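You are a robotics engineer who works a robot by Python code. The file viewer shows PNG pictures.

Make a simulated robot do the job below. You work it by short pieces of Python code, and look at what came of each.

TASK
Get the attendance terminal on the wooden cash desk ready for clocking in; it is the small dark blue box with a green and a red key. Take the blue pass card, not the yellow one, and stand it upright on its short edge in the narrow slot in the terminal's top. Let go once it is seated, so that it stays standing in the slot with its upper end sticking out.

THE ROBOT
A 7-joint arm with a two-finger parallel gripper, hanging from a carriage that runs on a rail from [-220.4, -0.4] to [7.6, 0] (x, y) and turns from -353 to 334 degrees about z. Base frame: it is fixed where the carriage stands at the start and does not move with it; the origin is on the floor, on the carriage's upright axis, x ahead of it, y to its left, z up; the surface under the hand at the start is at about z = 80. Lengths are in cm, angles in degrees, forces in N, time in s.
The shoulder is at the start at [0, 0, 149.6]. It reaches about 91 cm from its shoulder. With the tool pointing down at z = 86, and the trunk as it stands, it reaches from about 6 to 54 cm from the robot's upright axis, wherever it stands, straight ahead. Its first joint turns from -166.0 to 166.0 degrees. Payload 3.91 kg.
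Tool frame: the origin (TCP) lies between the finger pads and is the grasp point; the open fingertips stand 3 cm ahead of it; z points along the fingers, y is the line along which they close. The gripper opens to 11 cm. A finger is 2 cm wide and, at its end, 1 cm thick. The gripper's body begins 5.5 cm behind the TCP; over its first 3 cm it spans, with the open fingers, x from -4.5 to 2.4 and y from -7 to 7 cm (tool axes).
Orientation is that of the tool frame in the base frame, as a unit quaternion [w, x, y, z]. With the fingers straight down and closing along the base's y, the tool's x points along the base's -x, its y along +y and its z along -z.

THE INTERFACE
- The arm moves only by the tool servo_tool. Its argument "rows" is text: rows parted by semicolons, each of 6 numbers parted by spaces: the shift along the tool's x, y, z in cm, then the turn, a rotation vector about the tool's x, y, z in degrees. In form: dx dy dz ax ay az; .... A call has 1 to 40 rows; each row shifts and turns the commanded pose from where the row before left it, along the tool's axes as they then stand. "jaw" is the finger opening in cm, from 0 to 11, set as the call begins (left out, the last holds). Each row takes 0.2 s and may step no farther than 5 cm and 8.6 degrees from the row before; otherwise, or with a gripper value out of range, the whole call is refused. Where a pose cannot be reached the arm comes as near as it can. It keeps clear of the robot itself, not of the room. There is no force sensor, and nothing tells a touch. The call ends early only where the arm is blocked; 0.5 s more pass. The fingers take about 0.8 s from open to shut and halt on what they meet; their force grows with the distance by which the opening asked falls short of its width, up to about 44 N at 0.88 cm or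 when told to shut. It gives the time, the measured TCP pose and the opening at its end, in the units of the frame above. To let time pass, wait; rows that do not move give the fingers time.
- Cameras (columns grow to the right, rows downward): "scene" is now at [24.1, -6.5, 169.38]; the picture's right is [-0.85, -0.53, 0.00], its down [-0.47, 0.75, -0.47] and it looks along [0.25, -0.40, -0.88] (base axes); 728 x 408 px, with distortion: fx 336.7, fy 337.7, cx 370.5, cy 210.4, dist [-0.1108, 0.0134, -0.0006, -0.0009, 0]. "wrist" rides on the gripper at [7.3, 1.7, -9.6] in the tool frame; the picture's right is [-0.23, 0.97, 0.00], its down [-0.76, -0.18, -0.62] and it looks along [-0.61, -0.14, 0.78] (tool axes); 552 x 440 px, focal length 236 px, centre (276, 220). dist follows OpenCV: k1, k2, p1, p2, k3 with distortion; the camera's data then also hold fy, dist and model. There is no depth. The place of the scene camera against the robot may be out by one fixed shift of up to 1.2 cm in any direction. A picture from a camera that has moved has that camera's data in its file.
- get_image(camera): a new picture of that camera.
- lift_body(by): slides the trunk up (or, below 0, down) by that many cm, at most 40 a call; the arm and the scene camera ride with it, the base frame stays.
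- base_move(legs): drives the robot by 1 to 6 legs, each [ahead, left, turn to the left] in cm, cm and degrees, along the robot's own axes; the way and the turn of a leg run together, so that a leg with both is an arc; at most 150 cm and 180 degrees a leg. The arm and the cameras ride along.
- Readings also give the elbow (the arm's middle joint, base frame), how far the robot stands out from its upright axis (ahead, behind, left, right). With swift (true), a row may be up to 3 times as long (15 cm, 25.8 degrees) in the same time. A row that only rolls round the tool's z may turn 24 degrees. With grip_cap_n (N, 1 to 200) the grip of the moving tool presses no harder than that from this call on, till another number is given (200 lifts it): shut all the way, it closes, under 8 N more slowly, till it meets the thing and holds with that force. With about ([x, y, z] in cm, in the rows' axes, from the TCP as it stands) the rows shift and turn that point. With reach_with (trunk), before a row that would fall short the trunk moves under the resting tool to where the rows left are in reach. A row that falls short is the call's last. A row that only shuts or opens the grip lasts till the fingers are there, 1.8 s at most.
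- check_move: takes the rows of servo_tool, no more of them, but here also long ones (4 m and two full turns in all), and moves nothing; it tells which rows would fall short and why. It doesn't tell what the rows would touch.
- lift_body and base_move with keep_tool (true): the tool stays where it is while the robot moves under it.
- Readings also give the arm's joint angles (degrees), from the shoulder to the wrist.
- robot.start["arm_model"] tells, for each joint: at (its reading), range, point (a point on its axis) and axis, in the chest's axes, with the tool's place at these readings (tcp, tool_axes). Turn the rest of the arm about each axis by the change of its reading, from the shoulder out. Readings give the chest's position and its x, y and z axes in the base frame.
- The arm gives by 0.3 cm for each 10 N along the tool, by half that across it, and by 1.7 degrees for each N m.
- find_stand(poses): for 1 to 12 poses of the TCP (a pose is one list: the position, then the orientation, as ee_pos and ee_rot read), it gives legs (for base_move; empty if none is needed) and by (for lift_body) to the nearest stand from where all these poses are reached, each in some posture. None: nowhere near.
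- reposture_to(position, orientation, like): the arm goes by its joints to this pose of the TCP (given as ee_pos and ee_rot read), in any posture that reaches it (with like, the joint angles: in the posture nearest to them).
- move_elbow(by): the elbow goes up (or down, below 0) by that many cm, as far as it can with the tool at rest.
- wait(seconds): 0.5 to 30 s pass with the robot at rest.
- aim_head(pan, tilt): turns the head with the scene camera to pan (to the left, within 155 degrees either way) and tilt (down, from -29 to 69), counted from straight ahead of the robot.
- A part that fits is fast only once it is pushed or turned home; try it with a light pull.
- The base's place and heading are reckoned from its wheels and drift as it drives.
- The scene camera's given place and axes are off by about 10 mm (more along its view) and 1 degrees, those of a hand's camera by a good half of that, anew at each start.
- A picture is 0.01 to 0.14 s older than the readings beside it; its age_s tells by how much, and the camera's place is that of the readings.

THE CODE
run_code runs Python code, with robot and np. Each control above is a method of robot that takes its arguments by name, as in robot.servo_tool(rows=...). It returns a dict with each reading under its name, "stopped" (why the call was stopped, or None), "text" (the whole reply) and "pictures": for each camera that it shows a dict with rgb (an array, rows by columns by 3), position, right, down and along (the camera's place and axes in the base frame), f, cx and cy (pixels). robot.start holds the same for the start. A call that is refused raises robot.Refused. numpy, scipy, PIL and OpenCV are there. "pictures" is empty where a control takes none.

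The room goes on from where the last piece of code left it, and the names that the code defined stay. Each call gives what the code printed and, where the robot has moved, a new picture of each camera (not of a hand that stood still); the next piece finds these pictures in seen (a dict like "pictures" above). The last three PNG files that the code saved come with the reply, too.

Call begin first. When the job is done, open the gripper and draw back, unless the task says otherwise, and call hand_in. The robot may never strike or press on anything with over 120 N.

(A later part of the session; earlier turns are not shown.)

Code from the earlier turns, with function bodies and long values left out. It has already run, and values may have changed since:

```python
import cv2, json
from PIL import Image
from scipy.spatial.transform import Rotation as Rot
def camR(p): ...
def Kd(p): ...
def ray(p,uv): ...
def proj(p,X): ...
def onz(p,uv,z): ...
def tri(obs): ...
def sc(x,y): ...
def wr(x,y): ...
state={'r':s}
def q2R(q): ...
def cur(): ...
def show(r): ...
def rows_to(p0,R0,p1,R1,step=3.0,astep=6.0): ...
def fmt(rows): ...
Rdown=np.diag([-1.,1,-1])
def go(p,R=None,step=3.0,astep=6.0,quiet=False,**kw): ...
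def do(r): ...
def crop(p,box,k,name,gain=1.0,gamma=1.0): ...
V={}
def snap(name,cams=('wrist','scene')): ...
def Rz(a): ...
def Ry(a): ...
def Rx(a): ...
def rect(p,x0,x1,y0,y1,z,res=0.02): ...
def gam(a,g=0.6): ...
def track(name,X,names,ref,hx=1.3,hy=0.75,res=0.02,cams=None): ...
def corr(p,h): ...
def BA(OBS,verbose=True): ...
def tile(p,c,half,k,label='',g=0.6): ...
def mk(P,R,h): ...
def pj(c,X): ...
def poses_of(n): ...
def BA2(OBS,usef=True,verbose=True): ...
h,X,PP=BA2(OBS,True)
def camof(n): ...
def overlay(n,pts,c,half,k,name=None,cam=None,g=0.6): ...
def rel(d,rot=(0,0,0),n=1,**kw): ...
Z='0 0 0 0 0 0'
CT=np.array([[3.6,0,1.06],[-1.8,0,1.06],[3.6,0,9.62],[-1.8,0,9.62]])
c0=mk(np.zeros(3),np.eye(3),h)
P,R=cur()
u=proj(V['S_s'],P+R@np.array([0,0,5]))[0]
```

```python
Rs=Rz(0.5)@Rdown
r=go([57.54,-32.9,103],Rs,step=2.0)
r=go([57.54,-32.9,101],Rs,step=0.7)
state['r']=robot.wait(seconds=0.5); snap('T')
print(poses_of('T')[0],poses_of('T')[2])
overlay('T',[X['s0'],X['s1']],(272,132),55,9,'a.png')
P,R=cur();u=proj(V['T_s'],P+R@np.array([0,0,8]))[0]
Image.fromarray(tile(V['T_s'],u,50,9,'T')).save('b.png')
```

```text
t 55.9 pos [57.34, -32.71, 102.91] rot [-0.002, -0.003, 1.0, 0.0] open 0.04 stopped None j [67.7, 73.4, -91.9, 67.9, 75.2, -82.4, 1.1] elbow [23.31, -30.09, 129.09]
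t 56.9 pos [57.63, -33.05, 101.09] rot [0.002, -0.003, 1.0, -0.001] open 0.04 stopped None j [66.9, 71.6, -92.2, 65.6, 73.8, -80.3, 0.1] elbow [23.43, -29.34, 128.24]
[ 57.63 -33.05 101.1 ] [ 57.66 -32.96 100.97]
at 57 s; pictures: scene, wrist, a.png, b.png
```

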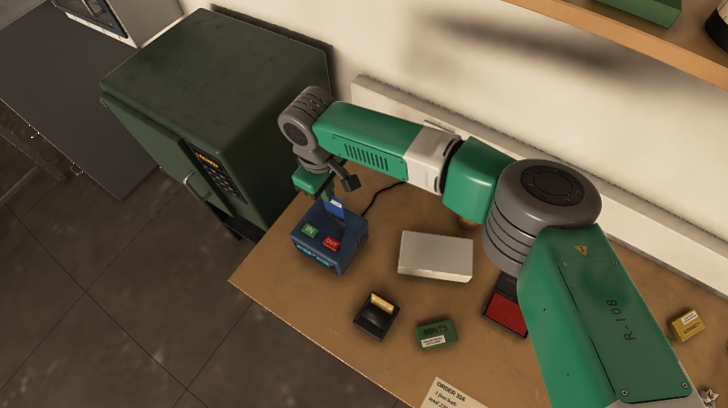

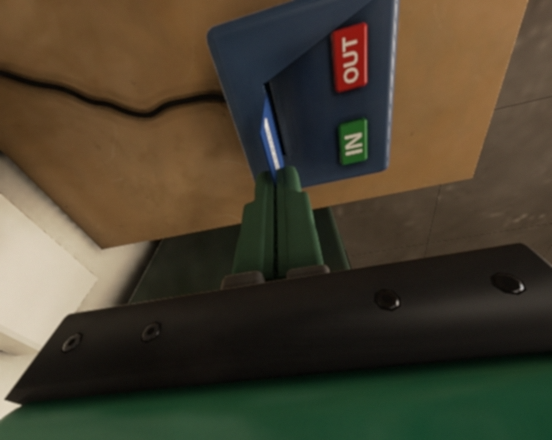

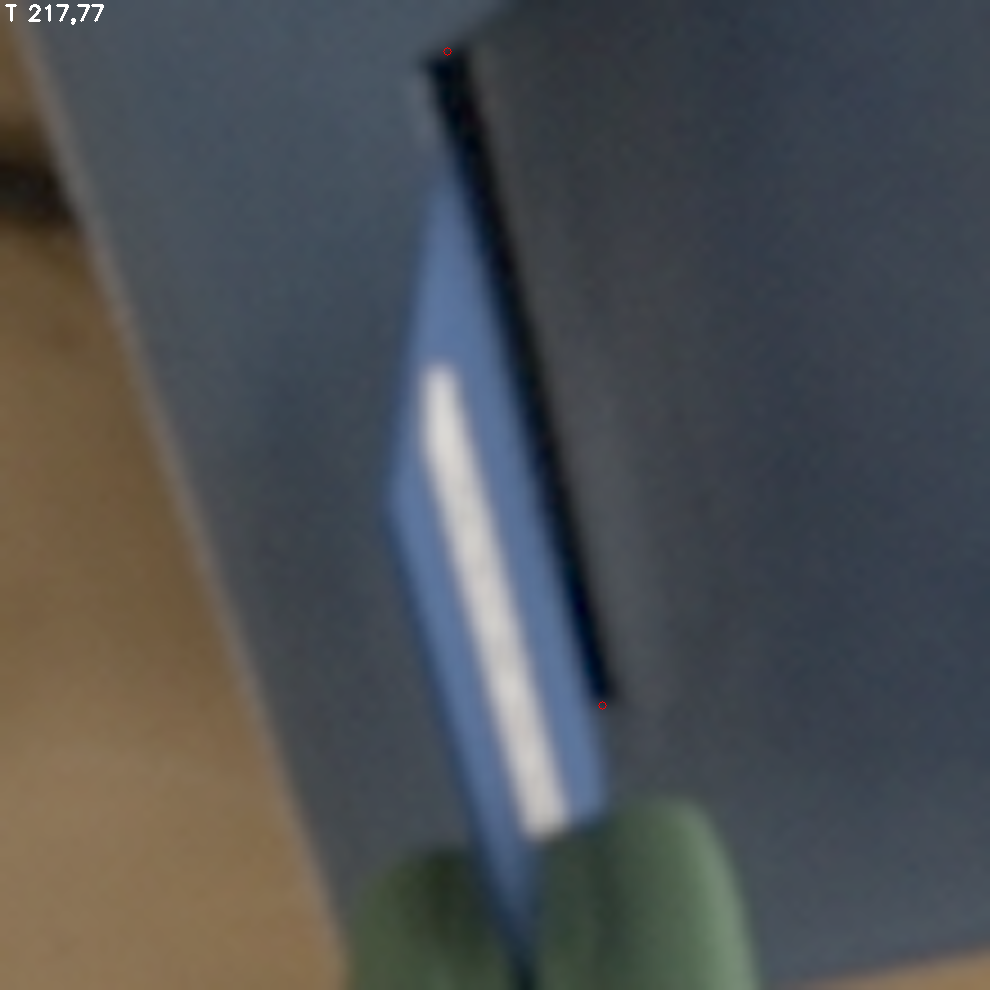

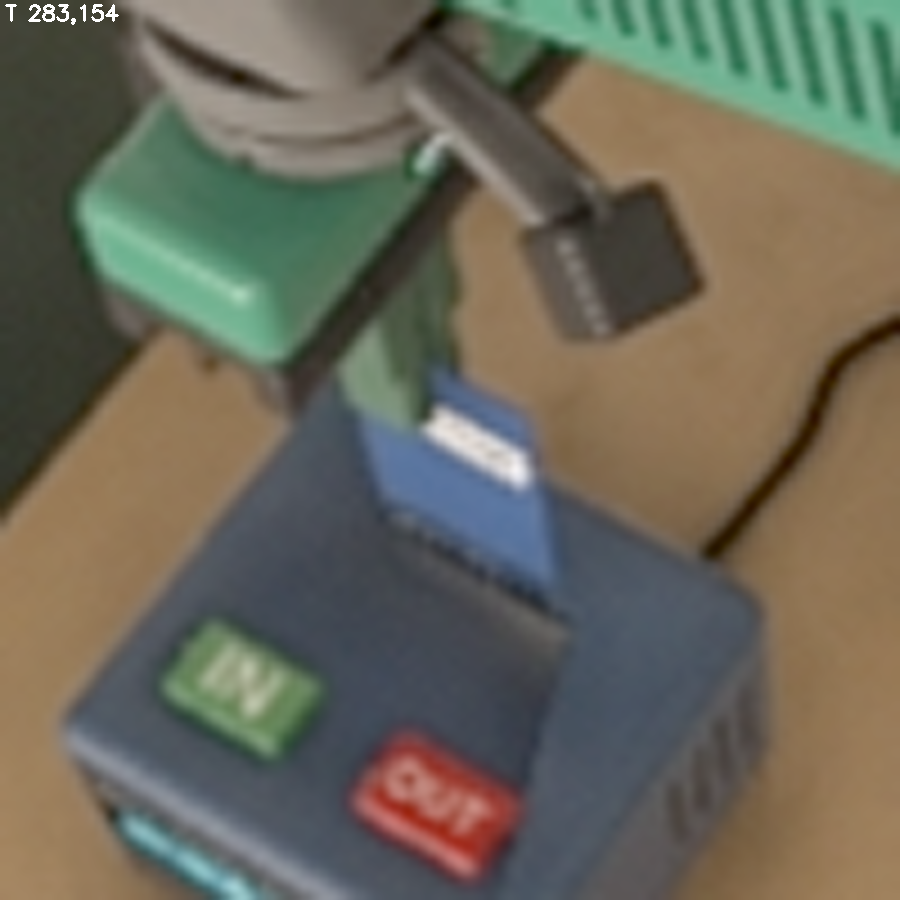

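```python
from scipy.ndimage import map_coordinates, gaussian_filter1d
def prof(p,z,xa,xb,ys,ch):
    xs=np.linspace(xa,xb,40);XX,YY=np.meshgrid(xs,ys)
    u=pj(c0,np.stack([XX.ravel(),YY.ravel(),np.full(XX.size,z)],1))
    im=ch(p['rgb'].astype(float))
    return map_coordinates(im,[u[:,1],u[:,0]],order=3).reshape(XX.shape).mean(1)
ys=np.arange(-0.6,0.7,0.01)
def edge(pr,sign,lo,hi):
    g=np.gradient(gaussian_filter1d(pr,2))*sign;m=(ys>lo)&(ys<hi);return ys[m][np.argmax(g[m])].round(2)
br=lambda a:a[...,2]-a[...,0]
lum=lambda a:a.sum(2)
for xa,xb in [(2,3),(0.5,2),(-1.5,0)]:
    print('card edge y',xa,xb,edge(prof(V['S_w'],9.62,xa,xb,ys,br),-1,-0.2,0.4),edge(prof(V['T_w'],9.62,xa,xb,ys,lum),-1,-0.2,0.4))
for xa,xb in [(3.2,3.7),(2,3),(0.5,2),(-1.5,0)]:
    pr=prof(V['T_w'],11.2,xa,xb,ys,lum)
    print('slot edges y',xa,xb,edge(pr,-1,-0.4,0.3),edge(pr,1,0,0.6))
def t2px(x,y,x0,y0,k): return (x0+(x+.5)/k-.5,y0+(y+.5)/k-.5)
print('slot ends',onz(c0,t2px(445,54,217,77,9),11.2),onz(c0,t2px(603,703,217,77,9),11.2))
print('card corners',onz(c0,t2px(445,90,217,82,9),9.62),onz(c0,t2px(601,725,217,82,9),9.62))
# slot width from view C, H, E
for n in 'CEHB':
    cam=mk(*PP[n],h);yy=np.arange(-33.5,-32.3,0.01);xs=np.linspace(54.2,56,30);XX,YY=np.meshgrid(xs,yy)
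    u=pj(cam,np.stack([XX.ravel(),YY.ravel(),np.full(XX.size,89.83)],1))
    pr=map_coordinates(lum(V[n+'_w']['rgb'].astype(float)),[u[:,1],u[:,0]],order=3).reshape(XX.shape).mean(1);g=np.gradient(pr)
    print(n,yy[g.argmin()].round(2),yy[g.argmax()].round(2))
```

```text
card edge y 2 3 0.07 0.09
card edge y 0.5 2 0.07 0.09
card edge y -1.5 0 0.07 0.11
slot edges y 3.2 3.7 -0.08 0.29
slot edges y 2 3 -0.03 0.3
slot edges y 0.5 2 -0.03 0.31
slot edges y -1.5 0 0.0 0.3
slot ends [ 3.96  0.1  11.2 ] [-1.83  0.15 11.2 ]
card corners [3.65 0.06 9.62] [-1.79  0.09  9.62]
C -33.09 -32.73
E -33.1 -32.74
H -33.06 -32.73
B -33.08 -32.79
at 57 s; pictures: none, as the robot has not moved
```

```python
def tm(d,rot=(0,0,0),n=1,**kw):
    do(robot.servo_tool(rows=fmt([list(np.array(d)/n)+list(np.array(rot)/n)]*n),**kw)); state['r']=robot.wait(seconds=0.5)
def look(n,zs=None):
    snap(n);P,R,P2,R2=poses_of(n);print(n,P,P2,Rot.from_matrix(R@Rdown.T).as_rotvec(degrees=True),Rot.from_matrix(R2@Rdown.T).as_rotvec(degrees=True))
    a=tile(V[n+'_w'],(272,132),55,8,n)
    u=proj(V[n+'_s'],[56.6,-32.9,92])[0];b=tile(V[n+'_s'],u,40,11,n)
    Image.fromarray(np.hstack([a,b])).save('a.png')
    z=(P[2]+P2[2])/2-89.83
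    for xa,xb in [(2,3),(0.5,2),(-1.5,0)]:
        pr=prof(V[n+'_w'],z,xa,xb,ys,lum); print('z',round(z,2),'dark band',xa,xb,edge(pr,-1,-0.4,0.3),edge(pr,1,0,0.6))
tm([0.13,0.10,1.15],n=4)
look('U')
```

```text
t 58.5 pos [57.5, -32.89, 99.9] rot [0.002, -0.003, 1.0, 0.0] open 0.04 stopped None j [66.9, 70.7, -92.5, 65.1, 73.2, -79.5, -0.2] elbow [23.41, -29.25, 127.64]
U [ 57.51 -32.89  99.91] [ 57.48 -33.    99.81] [ 0.   -0.23  0.34] [-0.09 -0.23  0.22]
z 10.03 dark band 2 3 0.09 0.29
z 10.03 dark band 0.5 2 -0.4 0.3
z 10.03 dark band -1.5 0 -0.39 0.3
at 59 s; pictures: scene, wrist, a.png
```

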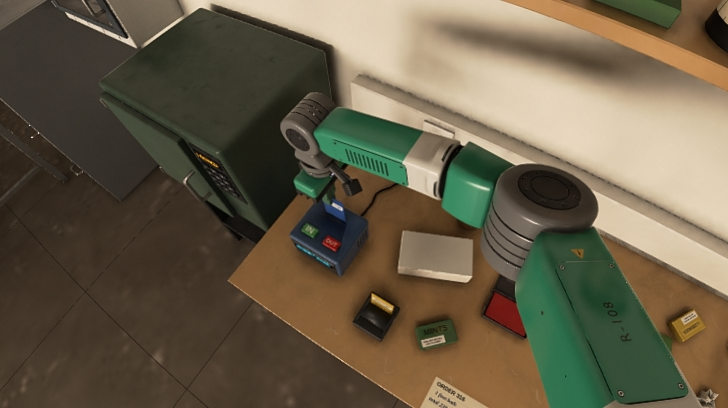

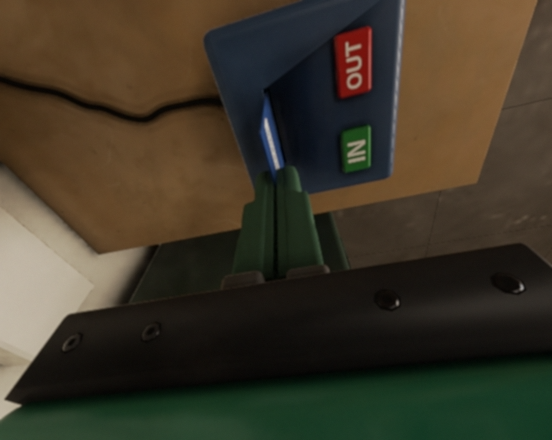

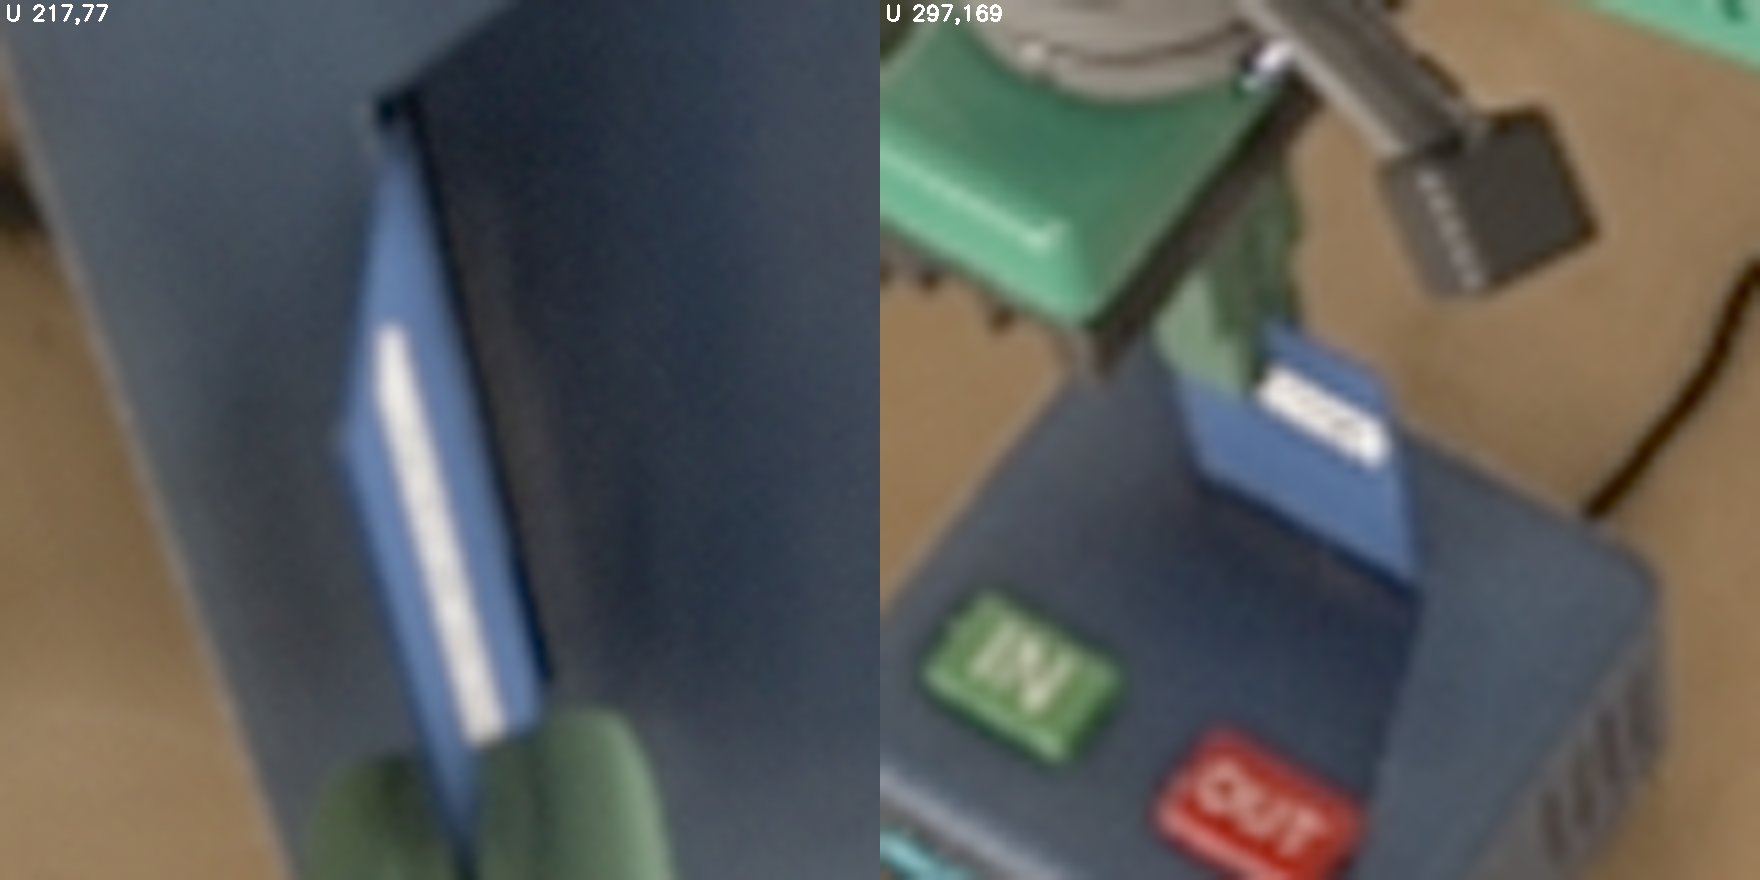

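```python
print('slot ends',onz(c0,t2px(397,97,217,77,8),10.03),onz(c0,t2px(540,685,217,77,8),10.03))
print('near corners',onz(c0,t2px(372,103,217,77,8),10.03),onz(c0,t2px(418,90,217,77,8),10.03))
tm([0.0,0.10,0.0],n=1)
look('W')
```

```text
slot ends [ 3.75  0.09 10.03] [-2.    0.12 10.03]
near corners [ 3.76 -0.13 10.03] [ 3.76  0.29 10.03]
t 59.6 pos [57.54, -32.74, 100.09] rot [0.002, -0.003, 1.0, 0.0] open 0.04 stopped None j [66.9, 70.6, -92.5, 65.3, 73.1, -79.5, 0.1] elbow [23.69, -29.59, 127.67]
W [ 57.53 -32.75 100.09] [ 57.48 -32.79  99.89] [ 0.   -0.23  0.34] [-0.06 -0.3   0.34]
z 10.16 dark band 2 3 0.05 0.48
z 10.16 dark band 0.5 2 -0.4 0.51
z 10.16 dark band -1.5 0 -0.4 0.25
at 60 s; pictures: scene, wrist, a.png
```

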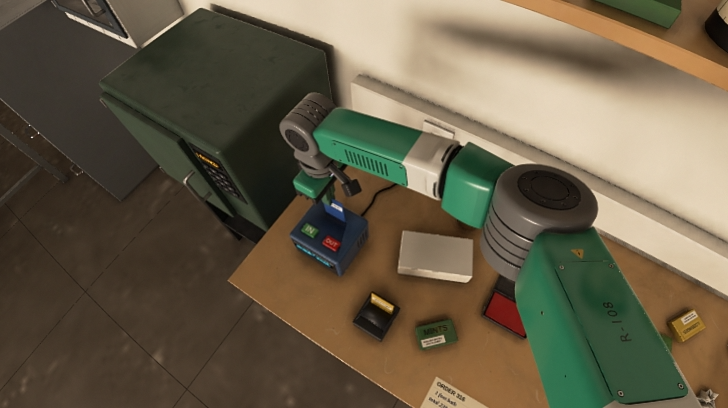

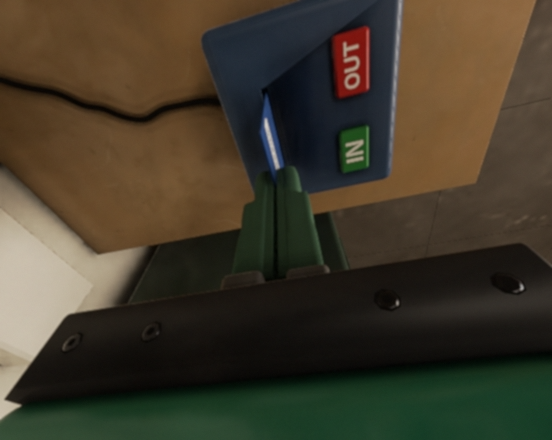

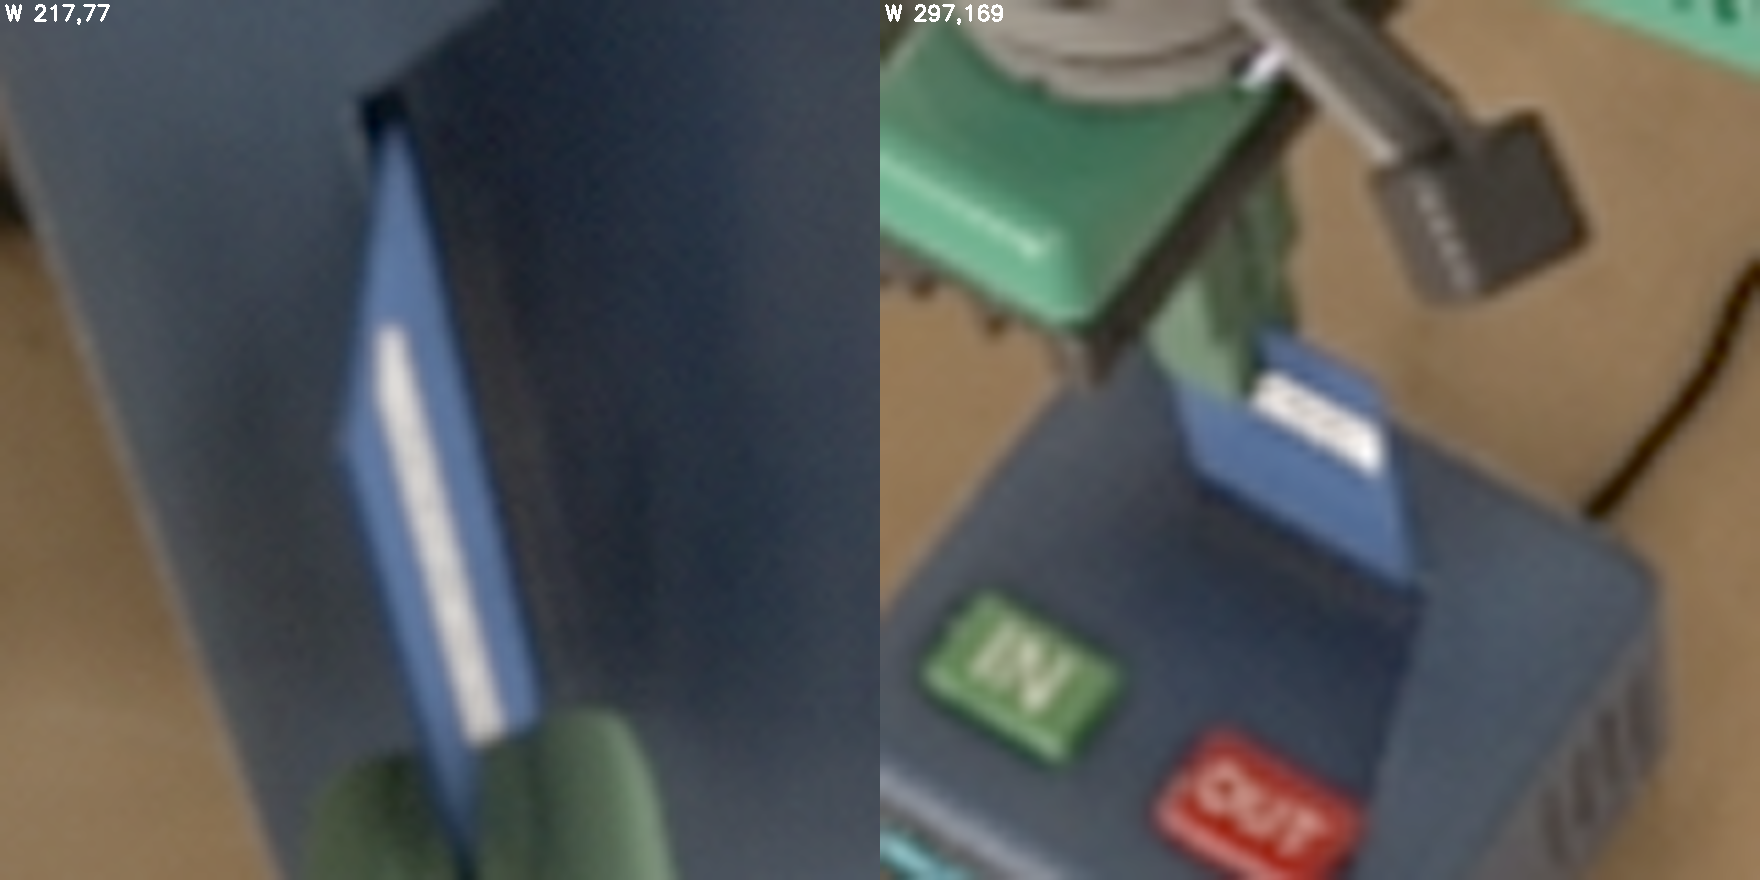

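```python
tm([0.0,-0.06,0.25],n=2)
look('X1')
```

```text
t 60.6 pos [57.38, -32.96, 99.72] rot [0.002, -0.003, 1.0, 0.0] open 0.04 stopped None j [66.9, 70.5, -92.5, 64.9, 73.0, -79.3, -0.3] elbow [23.66, -29.33, 127.55]
X1 [ 57.38 -32.95  99.73] [ 57.49 -32.94  99.71] [ 0.   -0.23  0.34] [-0.09 -0.26  0.3 ]
z 9.89 dark band 2 3 0.09 0.32
z 9.89 dark band 0.5 2 -0.38 0.35
z 9.89 dark band -1.5 0 -0.37 0.34
at 61 s; pictures: scene, wrist, a.png
```

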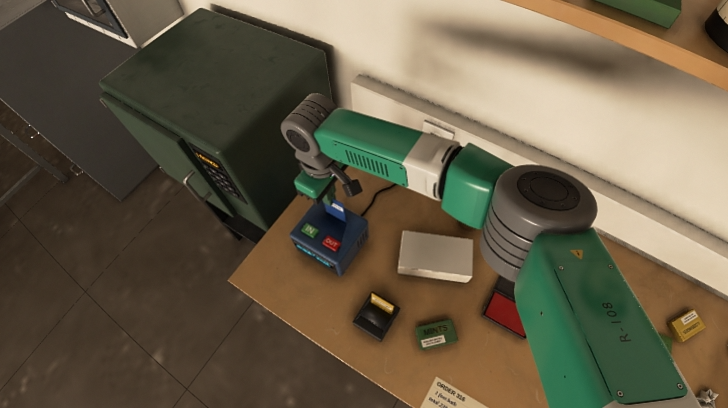

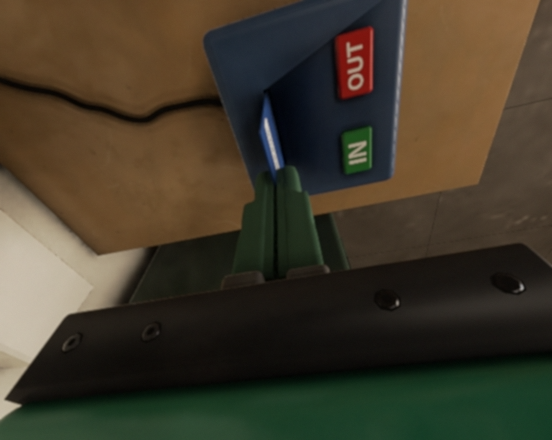

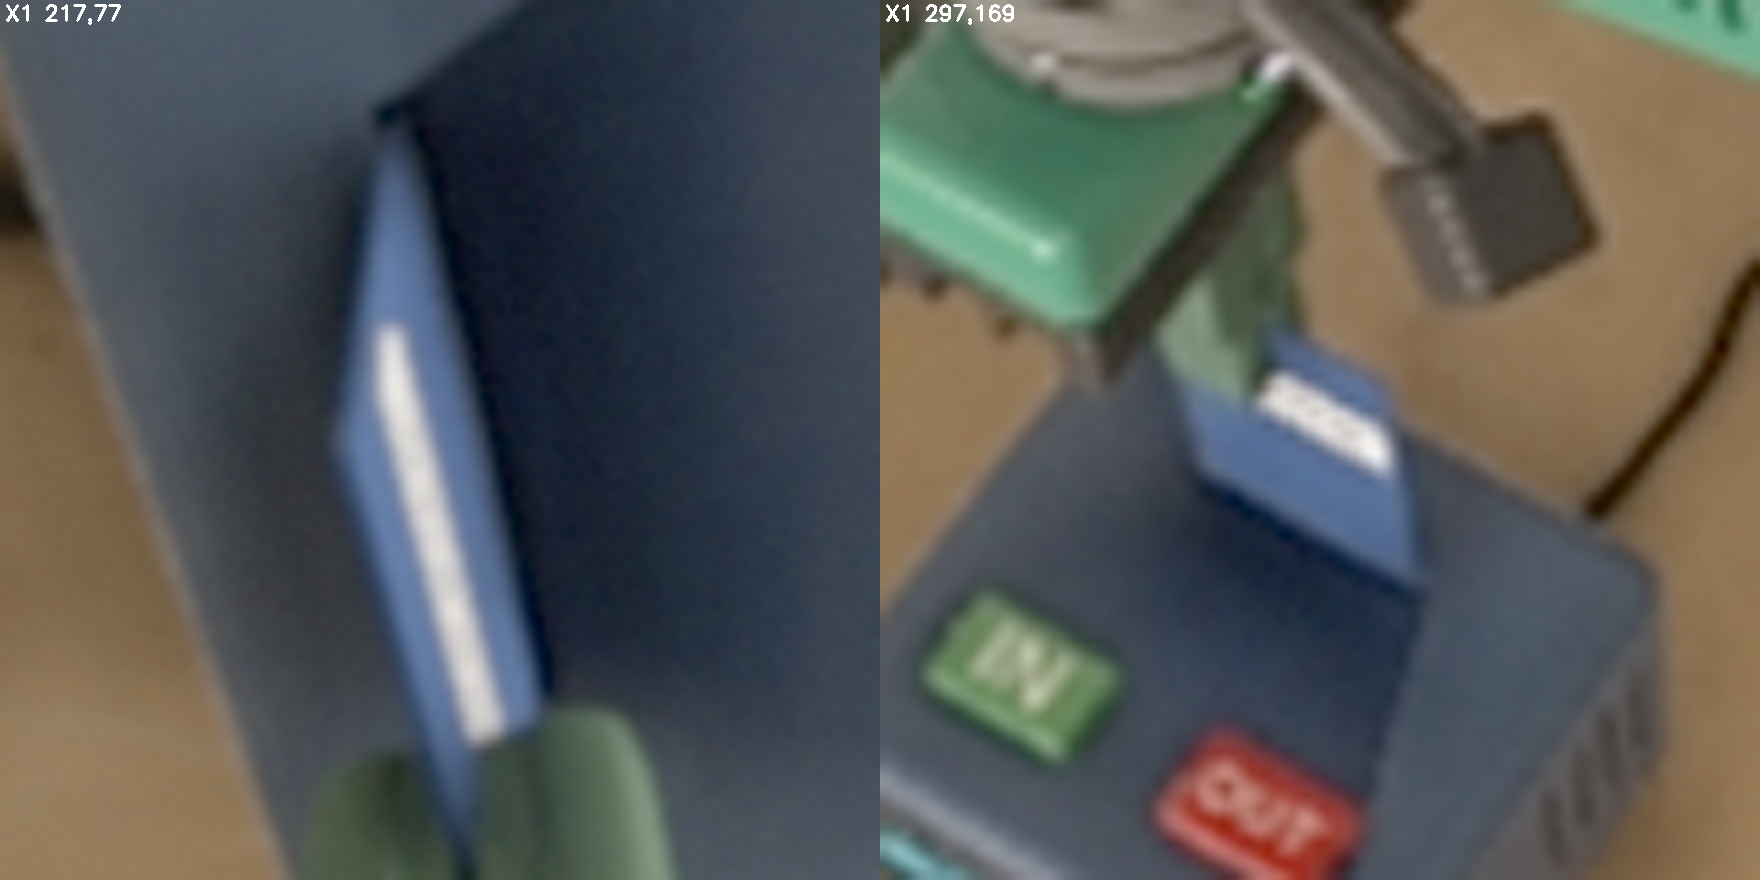

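```python
def shift(n,ref='U'):
    # shift of the keys (terminal) in the tool frame, from the picture
    out=[]
    P,R,P2,R2=poses_of(n);z=(P[2]+P2[2])/2
    im=V[n+'_w']['rgb'].astype(float)
    for nm,m in [('out',(im[...,0]-im[...,1]>40)&(im[...,0]>2*im[...,2])&(im[...,0]>2*im[...,1])),('in',(im[...,1]-im[...,0]>15)&(im[...,1]>1.6*im[...,2]))]:
        m=m.copy();m[:,:320]=0;m[215:]=0;m[:,400:]=0
        m=cv2.morphologyEx(m.astype(np.uint8),cv2.MORPH_OPEN,np.ones((2,2),np.uint8))
        pts=np.argwhere(m)[:,::-1];hull=cv2.convexHull(pts.astype(np.int32));M=cv2.moments(hull)
        out.append(onz(c0,(M['m10']/M['m00'],M['m01']/M['m00']),z-90.56))
    return np.array(out).ravel()
for n in ['T','U','W','X1']: print(n,shift(n))
tm([0.0,0.10,0.12],n=2)
look('X2');print(shift('X2'))
```

```text
T [ 4.13  6.14 10.48 -1.82  6.08 10.48]
U [ 3.98  6.04  9.3  -1.95  6.02  9.3 ]
W [ 3.99  5.95  9.43 -1.98  5.89  9.43]
X1 [ 3.94  6.11  9.16 -2.01  6.04  9.16]
t 61.8 pos [57.45, -32.71, 99.39] rot [0.002, -0.003, 1.0, -0.001] open 0.04 stopped None j [66.8, 70.2, -92.6, 64.9, 72.8, -79.2, -0.1] elbow [23.54, -29.35, 127.7]
X2 [ 57.45 -32.71  99.39] [ 57.54 -32.75  99.44] [ 0.   -0.23  0.34] [-0.1  -0.32  0.4 ]
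z 9.59 dark band 2 3 0.1 0.52
z 9.59 dark band 0.5 2 -0.35 0.51
z 9.59 dark band -1.5 0 -0.34 0.56
[ 4.01  5.88  8.86 -1.91  5.88  8.86]
at 62 s; pictures: scene, wrist, a.png
```

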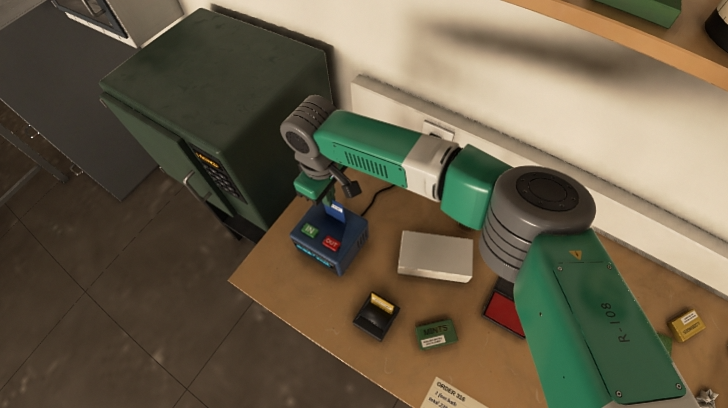

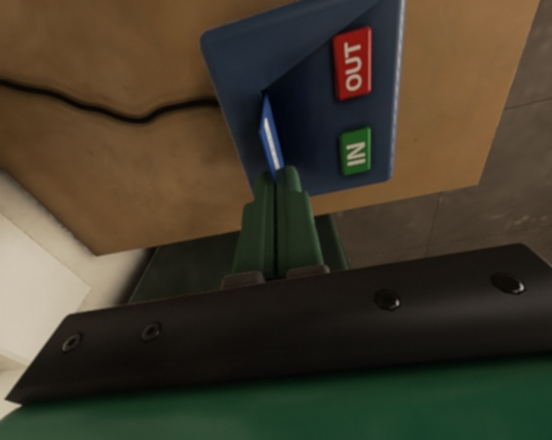

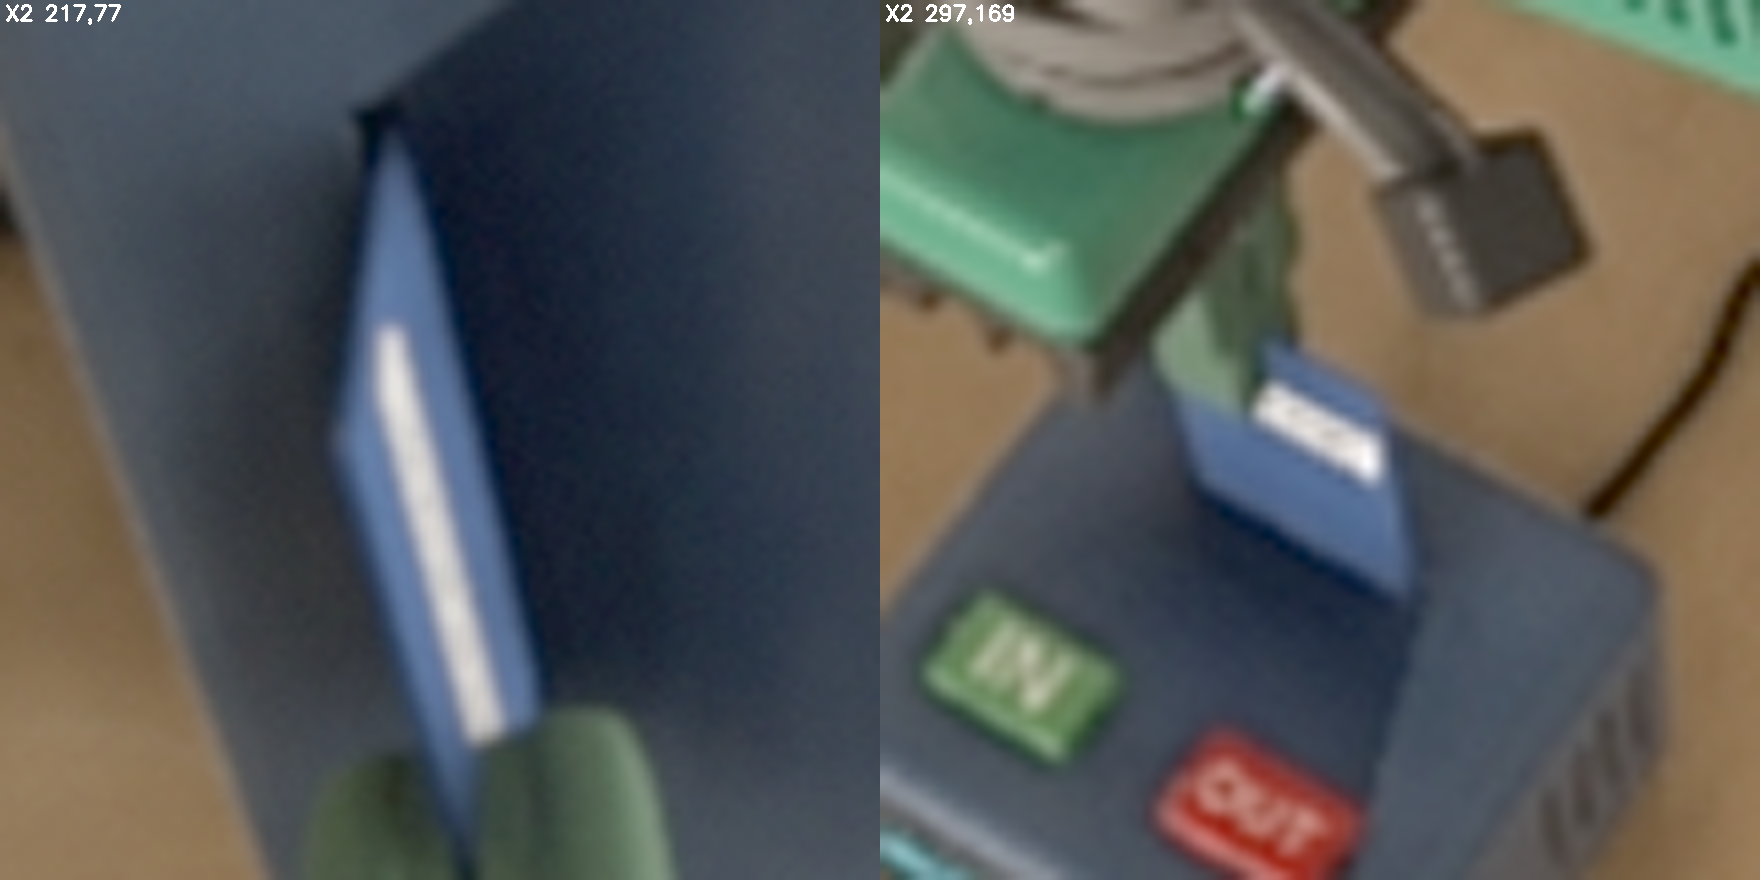

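```python
def label(n):
    im=V[n+'_w']['rgb'].astype(float)[105:172,255:290]
    w=im[...,0]/np.percentile(im[...,0],98);m=(w>0.6)
    pts=np.argwhere(m);return pts[:,0].min()+105,(pts.mean(0)+[105,255]).round(2)
do(robot.servo_tool(rows='0 -0.08 0 0 0 0; 0 0 0 0 0 0; 0 0 0.17 0 0 0; 0 0 0.17 0 0 0; 0 0 0.17 0 0 0')); state['r']=robot.wait(seconds=0.5)
look('X3');print(shift('X3'));print([label(n) for n in ['U','X2','X3']])
```

```text
t 63.6 pos [57.56, -32.85, 98.98] rot [0.002, -0.003, 1.0, 0.0] open 0.04 stopped None j [66.5, 69.8, -92.6, 64.1, 72.6, -78.7, -0.6] elbow [23.79, -29.23, 127.12]
X3 [ 57.57 -32.85  98.99] [ 57.49 -32.87  98.96] [ 0.   -0.23  0.34] [-0.18 -0.18  0.32]
z 9.14 dark band 2 3 0.13 0.33
z 9.14 dark band 0.5 2 -0.31 0.51
z 9.14 dark band -1.5 0 -0.3 0.35
[ 3.98  6.04  8.41 -1.97  6.02  8.41]
[(np.int64(118), array([143.23, 270.81])), (np.int64(118), array([143.12, 270.76])), (np.int64(118), array([143.19, 270.78]))]
at 64 s; pictures: scene, wrist, a.png
```

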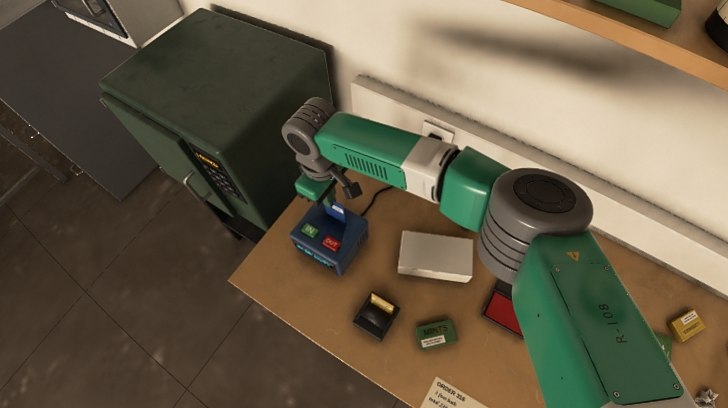

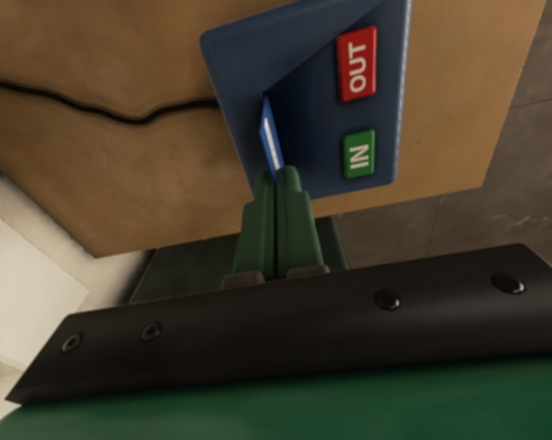

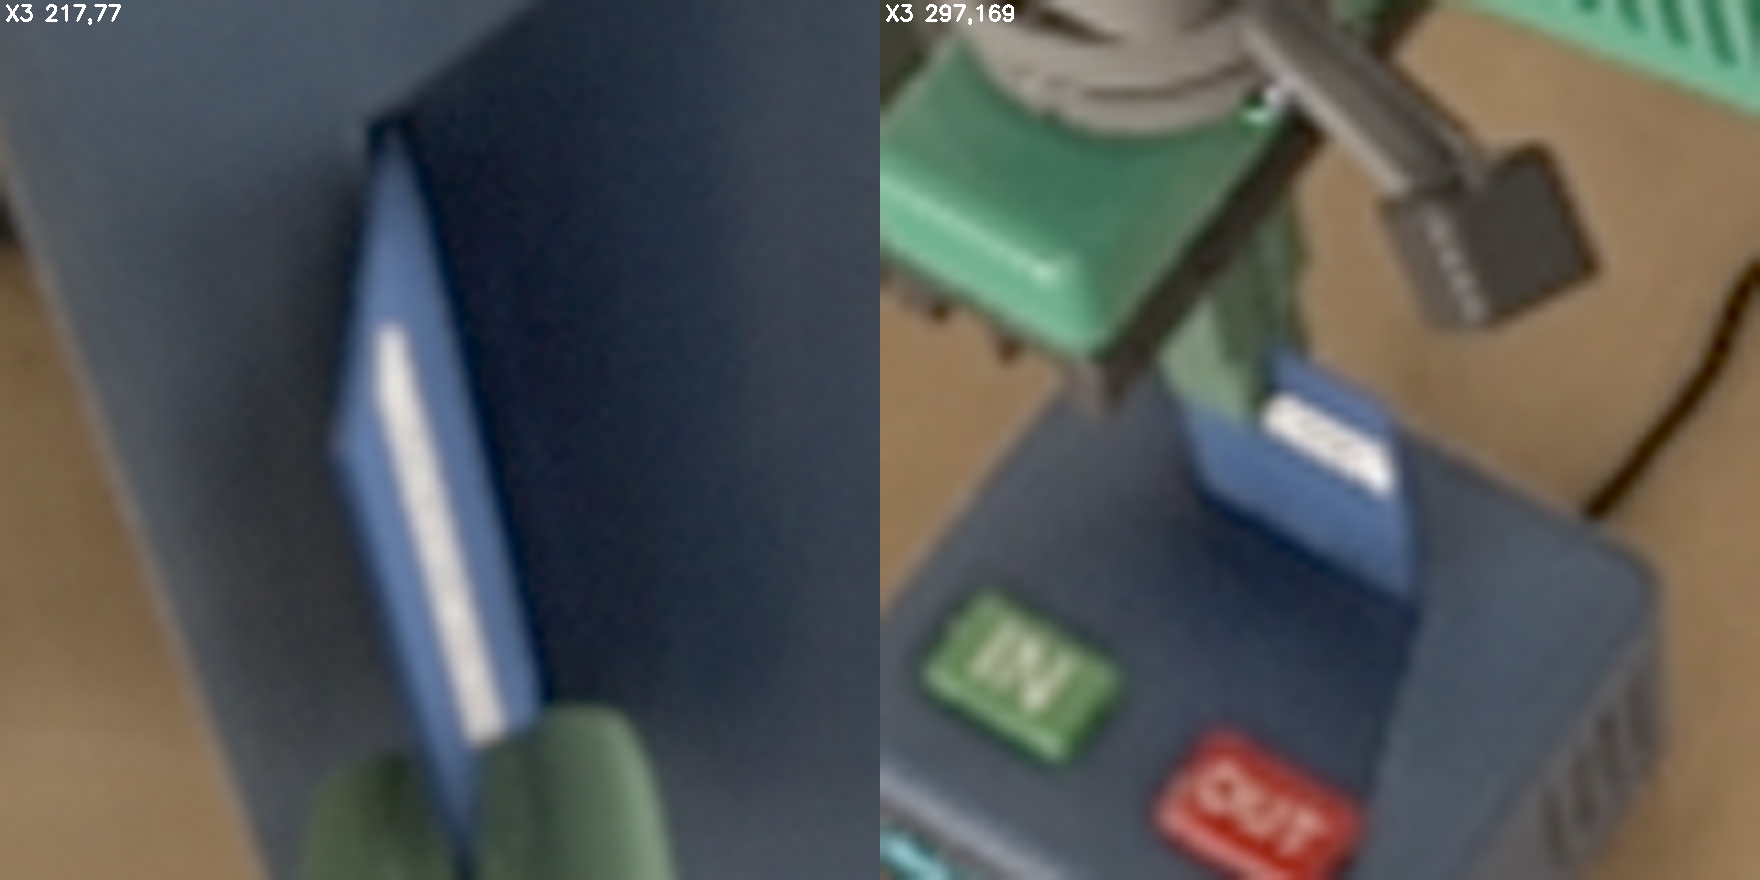

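```python
zc=98.95;l0=label('X3')[1];k=0
def steps(nmax,dz=0.5):
    global zc,k
    for i in range(nmax):
        r=robot.servo_tool(rows=fmt([[0,0,dz/2,0,0,0]]*2));state['r']=robot.wait(seconds=0.5);zc-=dz;k+=1
        n='Y%d'%k;snap(n,('wrist',));P,R,P2,R2=poses_of(n);z=(P[2]+P2[2])/2;l=label(n)
        print(n,'cmd',round(zc,2),'meas',(P+P2)/2,'lag',round(z-zc,2),'rot',Rot.from_matrix(R2@Rdown.T).as_rotvec(degrees=True),'label',l,'keys',shift(n),r['stopped'])
        if z-zc>0.22 or np.abs(l[1]-l0).max()>0.9 or r['stopped']: print('halt');break
steps(4)
look('Z1')
```

```text
Y1 cmd 98.45 meas [ 57.43 -32.99  98.47] lag 0.02 rot [-0.11 -0.21  0.28] label (np.int64(118), array([143.21, 270.8 ])) keys [ 3.99  6.02  7.91 -1.91  5.98  7.91] None
Y2 cmd 97.95 meas [ 57.41 -32.8   98.05] lag 0.1 rot [-0.15 -0.25  0.25] label (np.int64(118), array([143.08, 270.73])) keys [ 3.94  6.    7.49 -2.    5.94  7.49] None
Y3 cmd 97.45 meas [ 57.6  -32.89  97.55] lag 0.1 rot [-0.14 -0.32  0.31] label (np.int64(118), array([143.07, 270.75])) keys [ 4.1   6.    6.99 -1.82  5.99  6.99] None
Y4 cmd 96.95 meas [ 57.53 -32.84  96.9 ] lag -0.05 rot [-0.23 -0.16  0.21] label (np.int64(118), array([142.84, 270.62])) keys [ 4.07  5.92  6.34 -1.84  5.91  6.34] None
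Z1 [ 57.46 -32.75  96.94] [ 57.59 -32.92  96.86] [ 0.   -0.23  0.34] [-0.23 -0.16  0.21]
z 7.07 dark band 2 3 -0.1 0.5
z 7.07 dark band 0.5 2 -0.09 0.55
z 7.07 dark band -1.5 0 -0.09 0.59
at 69 s; pictures: scene, wrist, a.png
```

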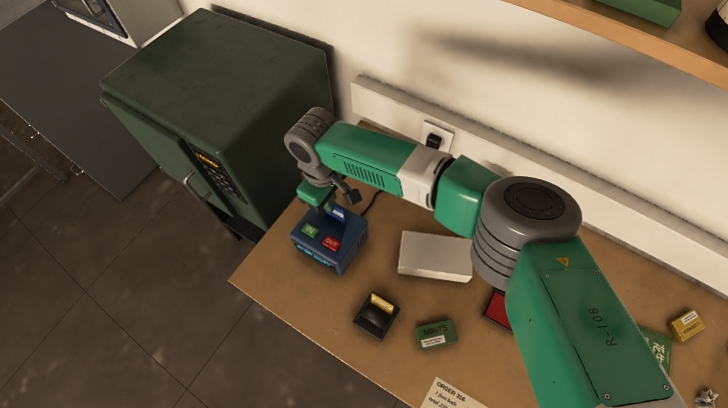

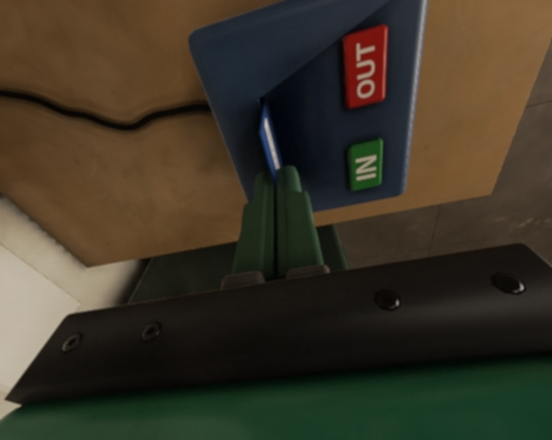

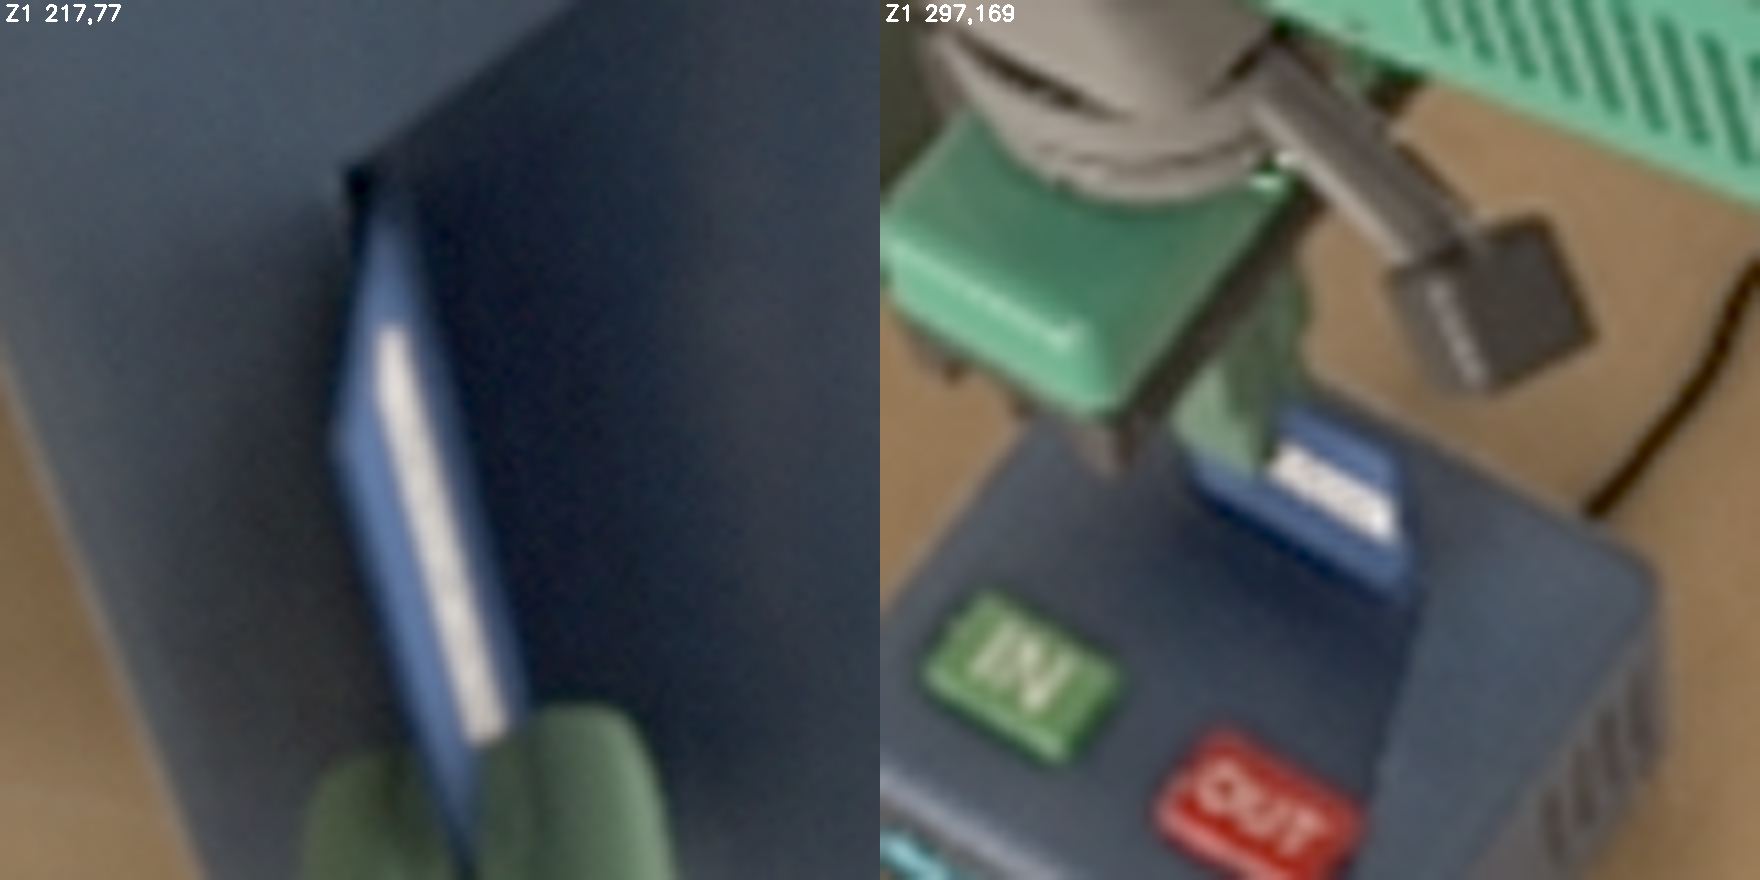

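```python
tm([0,-0.07,0])
steps(5,0.4)
look('Z2')
```

```text
t 69.5 pos [57.52, -32.93, 96.97] rot [0.002, -0.003, 1.0, 0.0] open 0.04 stopped None j [65.5, 68.1, -92.7, 61.3, 71.6, -77.1, -1.9] elbow [24.11, -28.36, 126.13]
Y5 cmd 96.55 meas [ 57.49 -32.94  96.65] lag 0.1 rot [-0.17 -0.17  0.46] label (np.int64(118), array([143.08, 270.69])) keys [ 4.03  6.08  6.09 -1.91  6.04  6.09] None
Y6 cmd 96.15 meas [ 57.5  -32.93  96.16] lag 0.01 rot [-0.1  -0.27  0.33] label (np.int64(118), array([143.14, 270.68])) keys [ 4.01  6.01  5.6  -1.89  5.98  5.6 ] None
Y7 cmd 95.75 meas [ 57.4  -32.94  95.7 ] lag -0.05 rot [-0.1  -0.21  0.36] label (np.int64(119), array([143.24, 270.7 ])) keys [ 4.02  6.05  5.14 -1.9   6.04  5.14] None
Y8 cmd 95.35 meas [ 57.51 -32.97  95.36] lag 0.01 rot [-0.16 -0.25  0.33] label (np.int64(119), array([143.42, 270.71])) keys [ 4.1   5.99  4.8  -1.78  5.99  4.8 ] None
Y9 cmd 94.95 meas [ 57.59 -32.98  95.16] lag 0.21 rot [-0.01 -0.2   0.26] label (np.int64(119), array([143.55, 270.84])) keys [ 4.14  5.98  4.6  -1.75  6.08  4.6 ] None
Z2 [ 57.59 -33.01  95.2 ] [ 57.58 -32.96  95.13] [ 0.   -0.11  0.23] [-0.01 -0.2   0.26]
z 5.33 dark band 2 3 0.08 0.26
z 5.33 dark band 0.5 2 0.09 0.27
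z 5.33 dark band -1.5 0 0.09 0.43
at 76 s; pictures: scene, wrist, a.png
```

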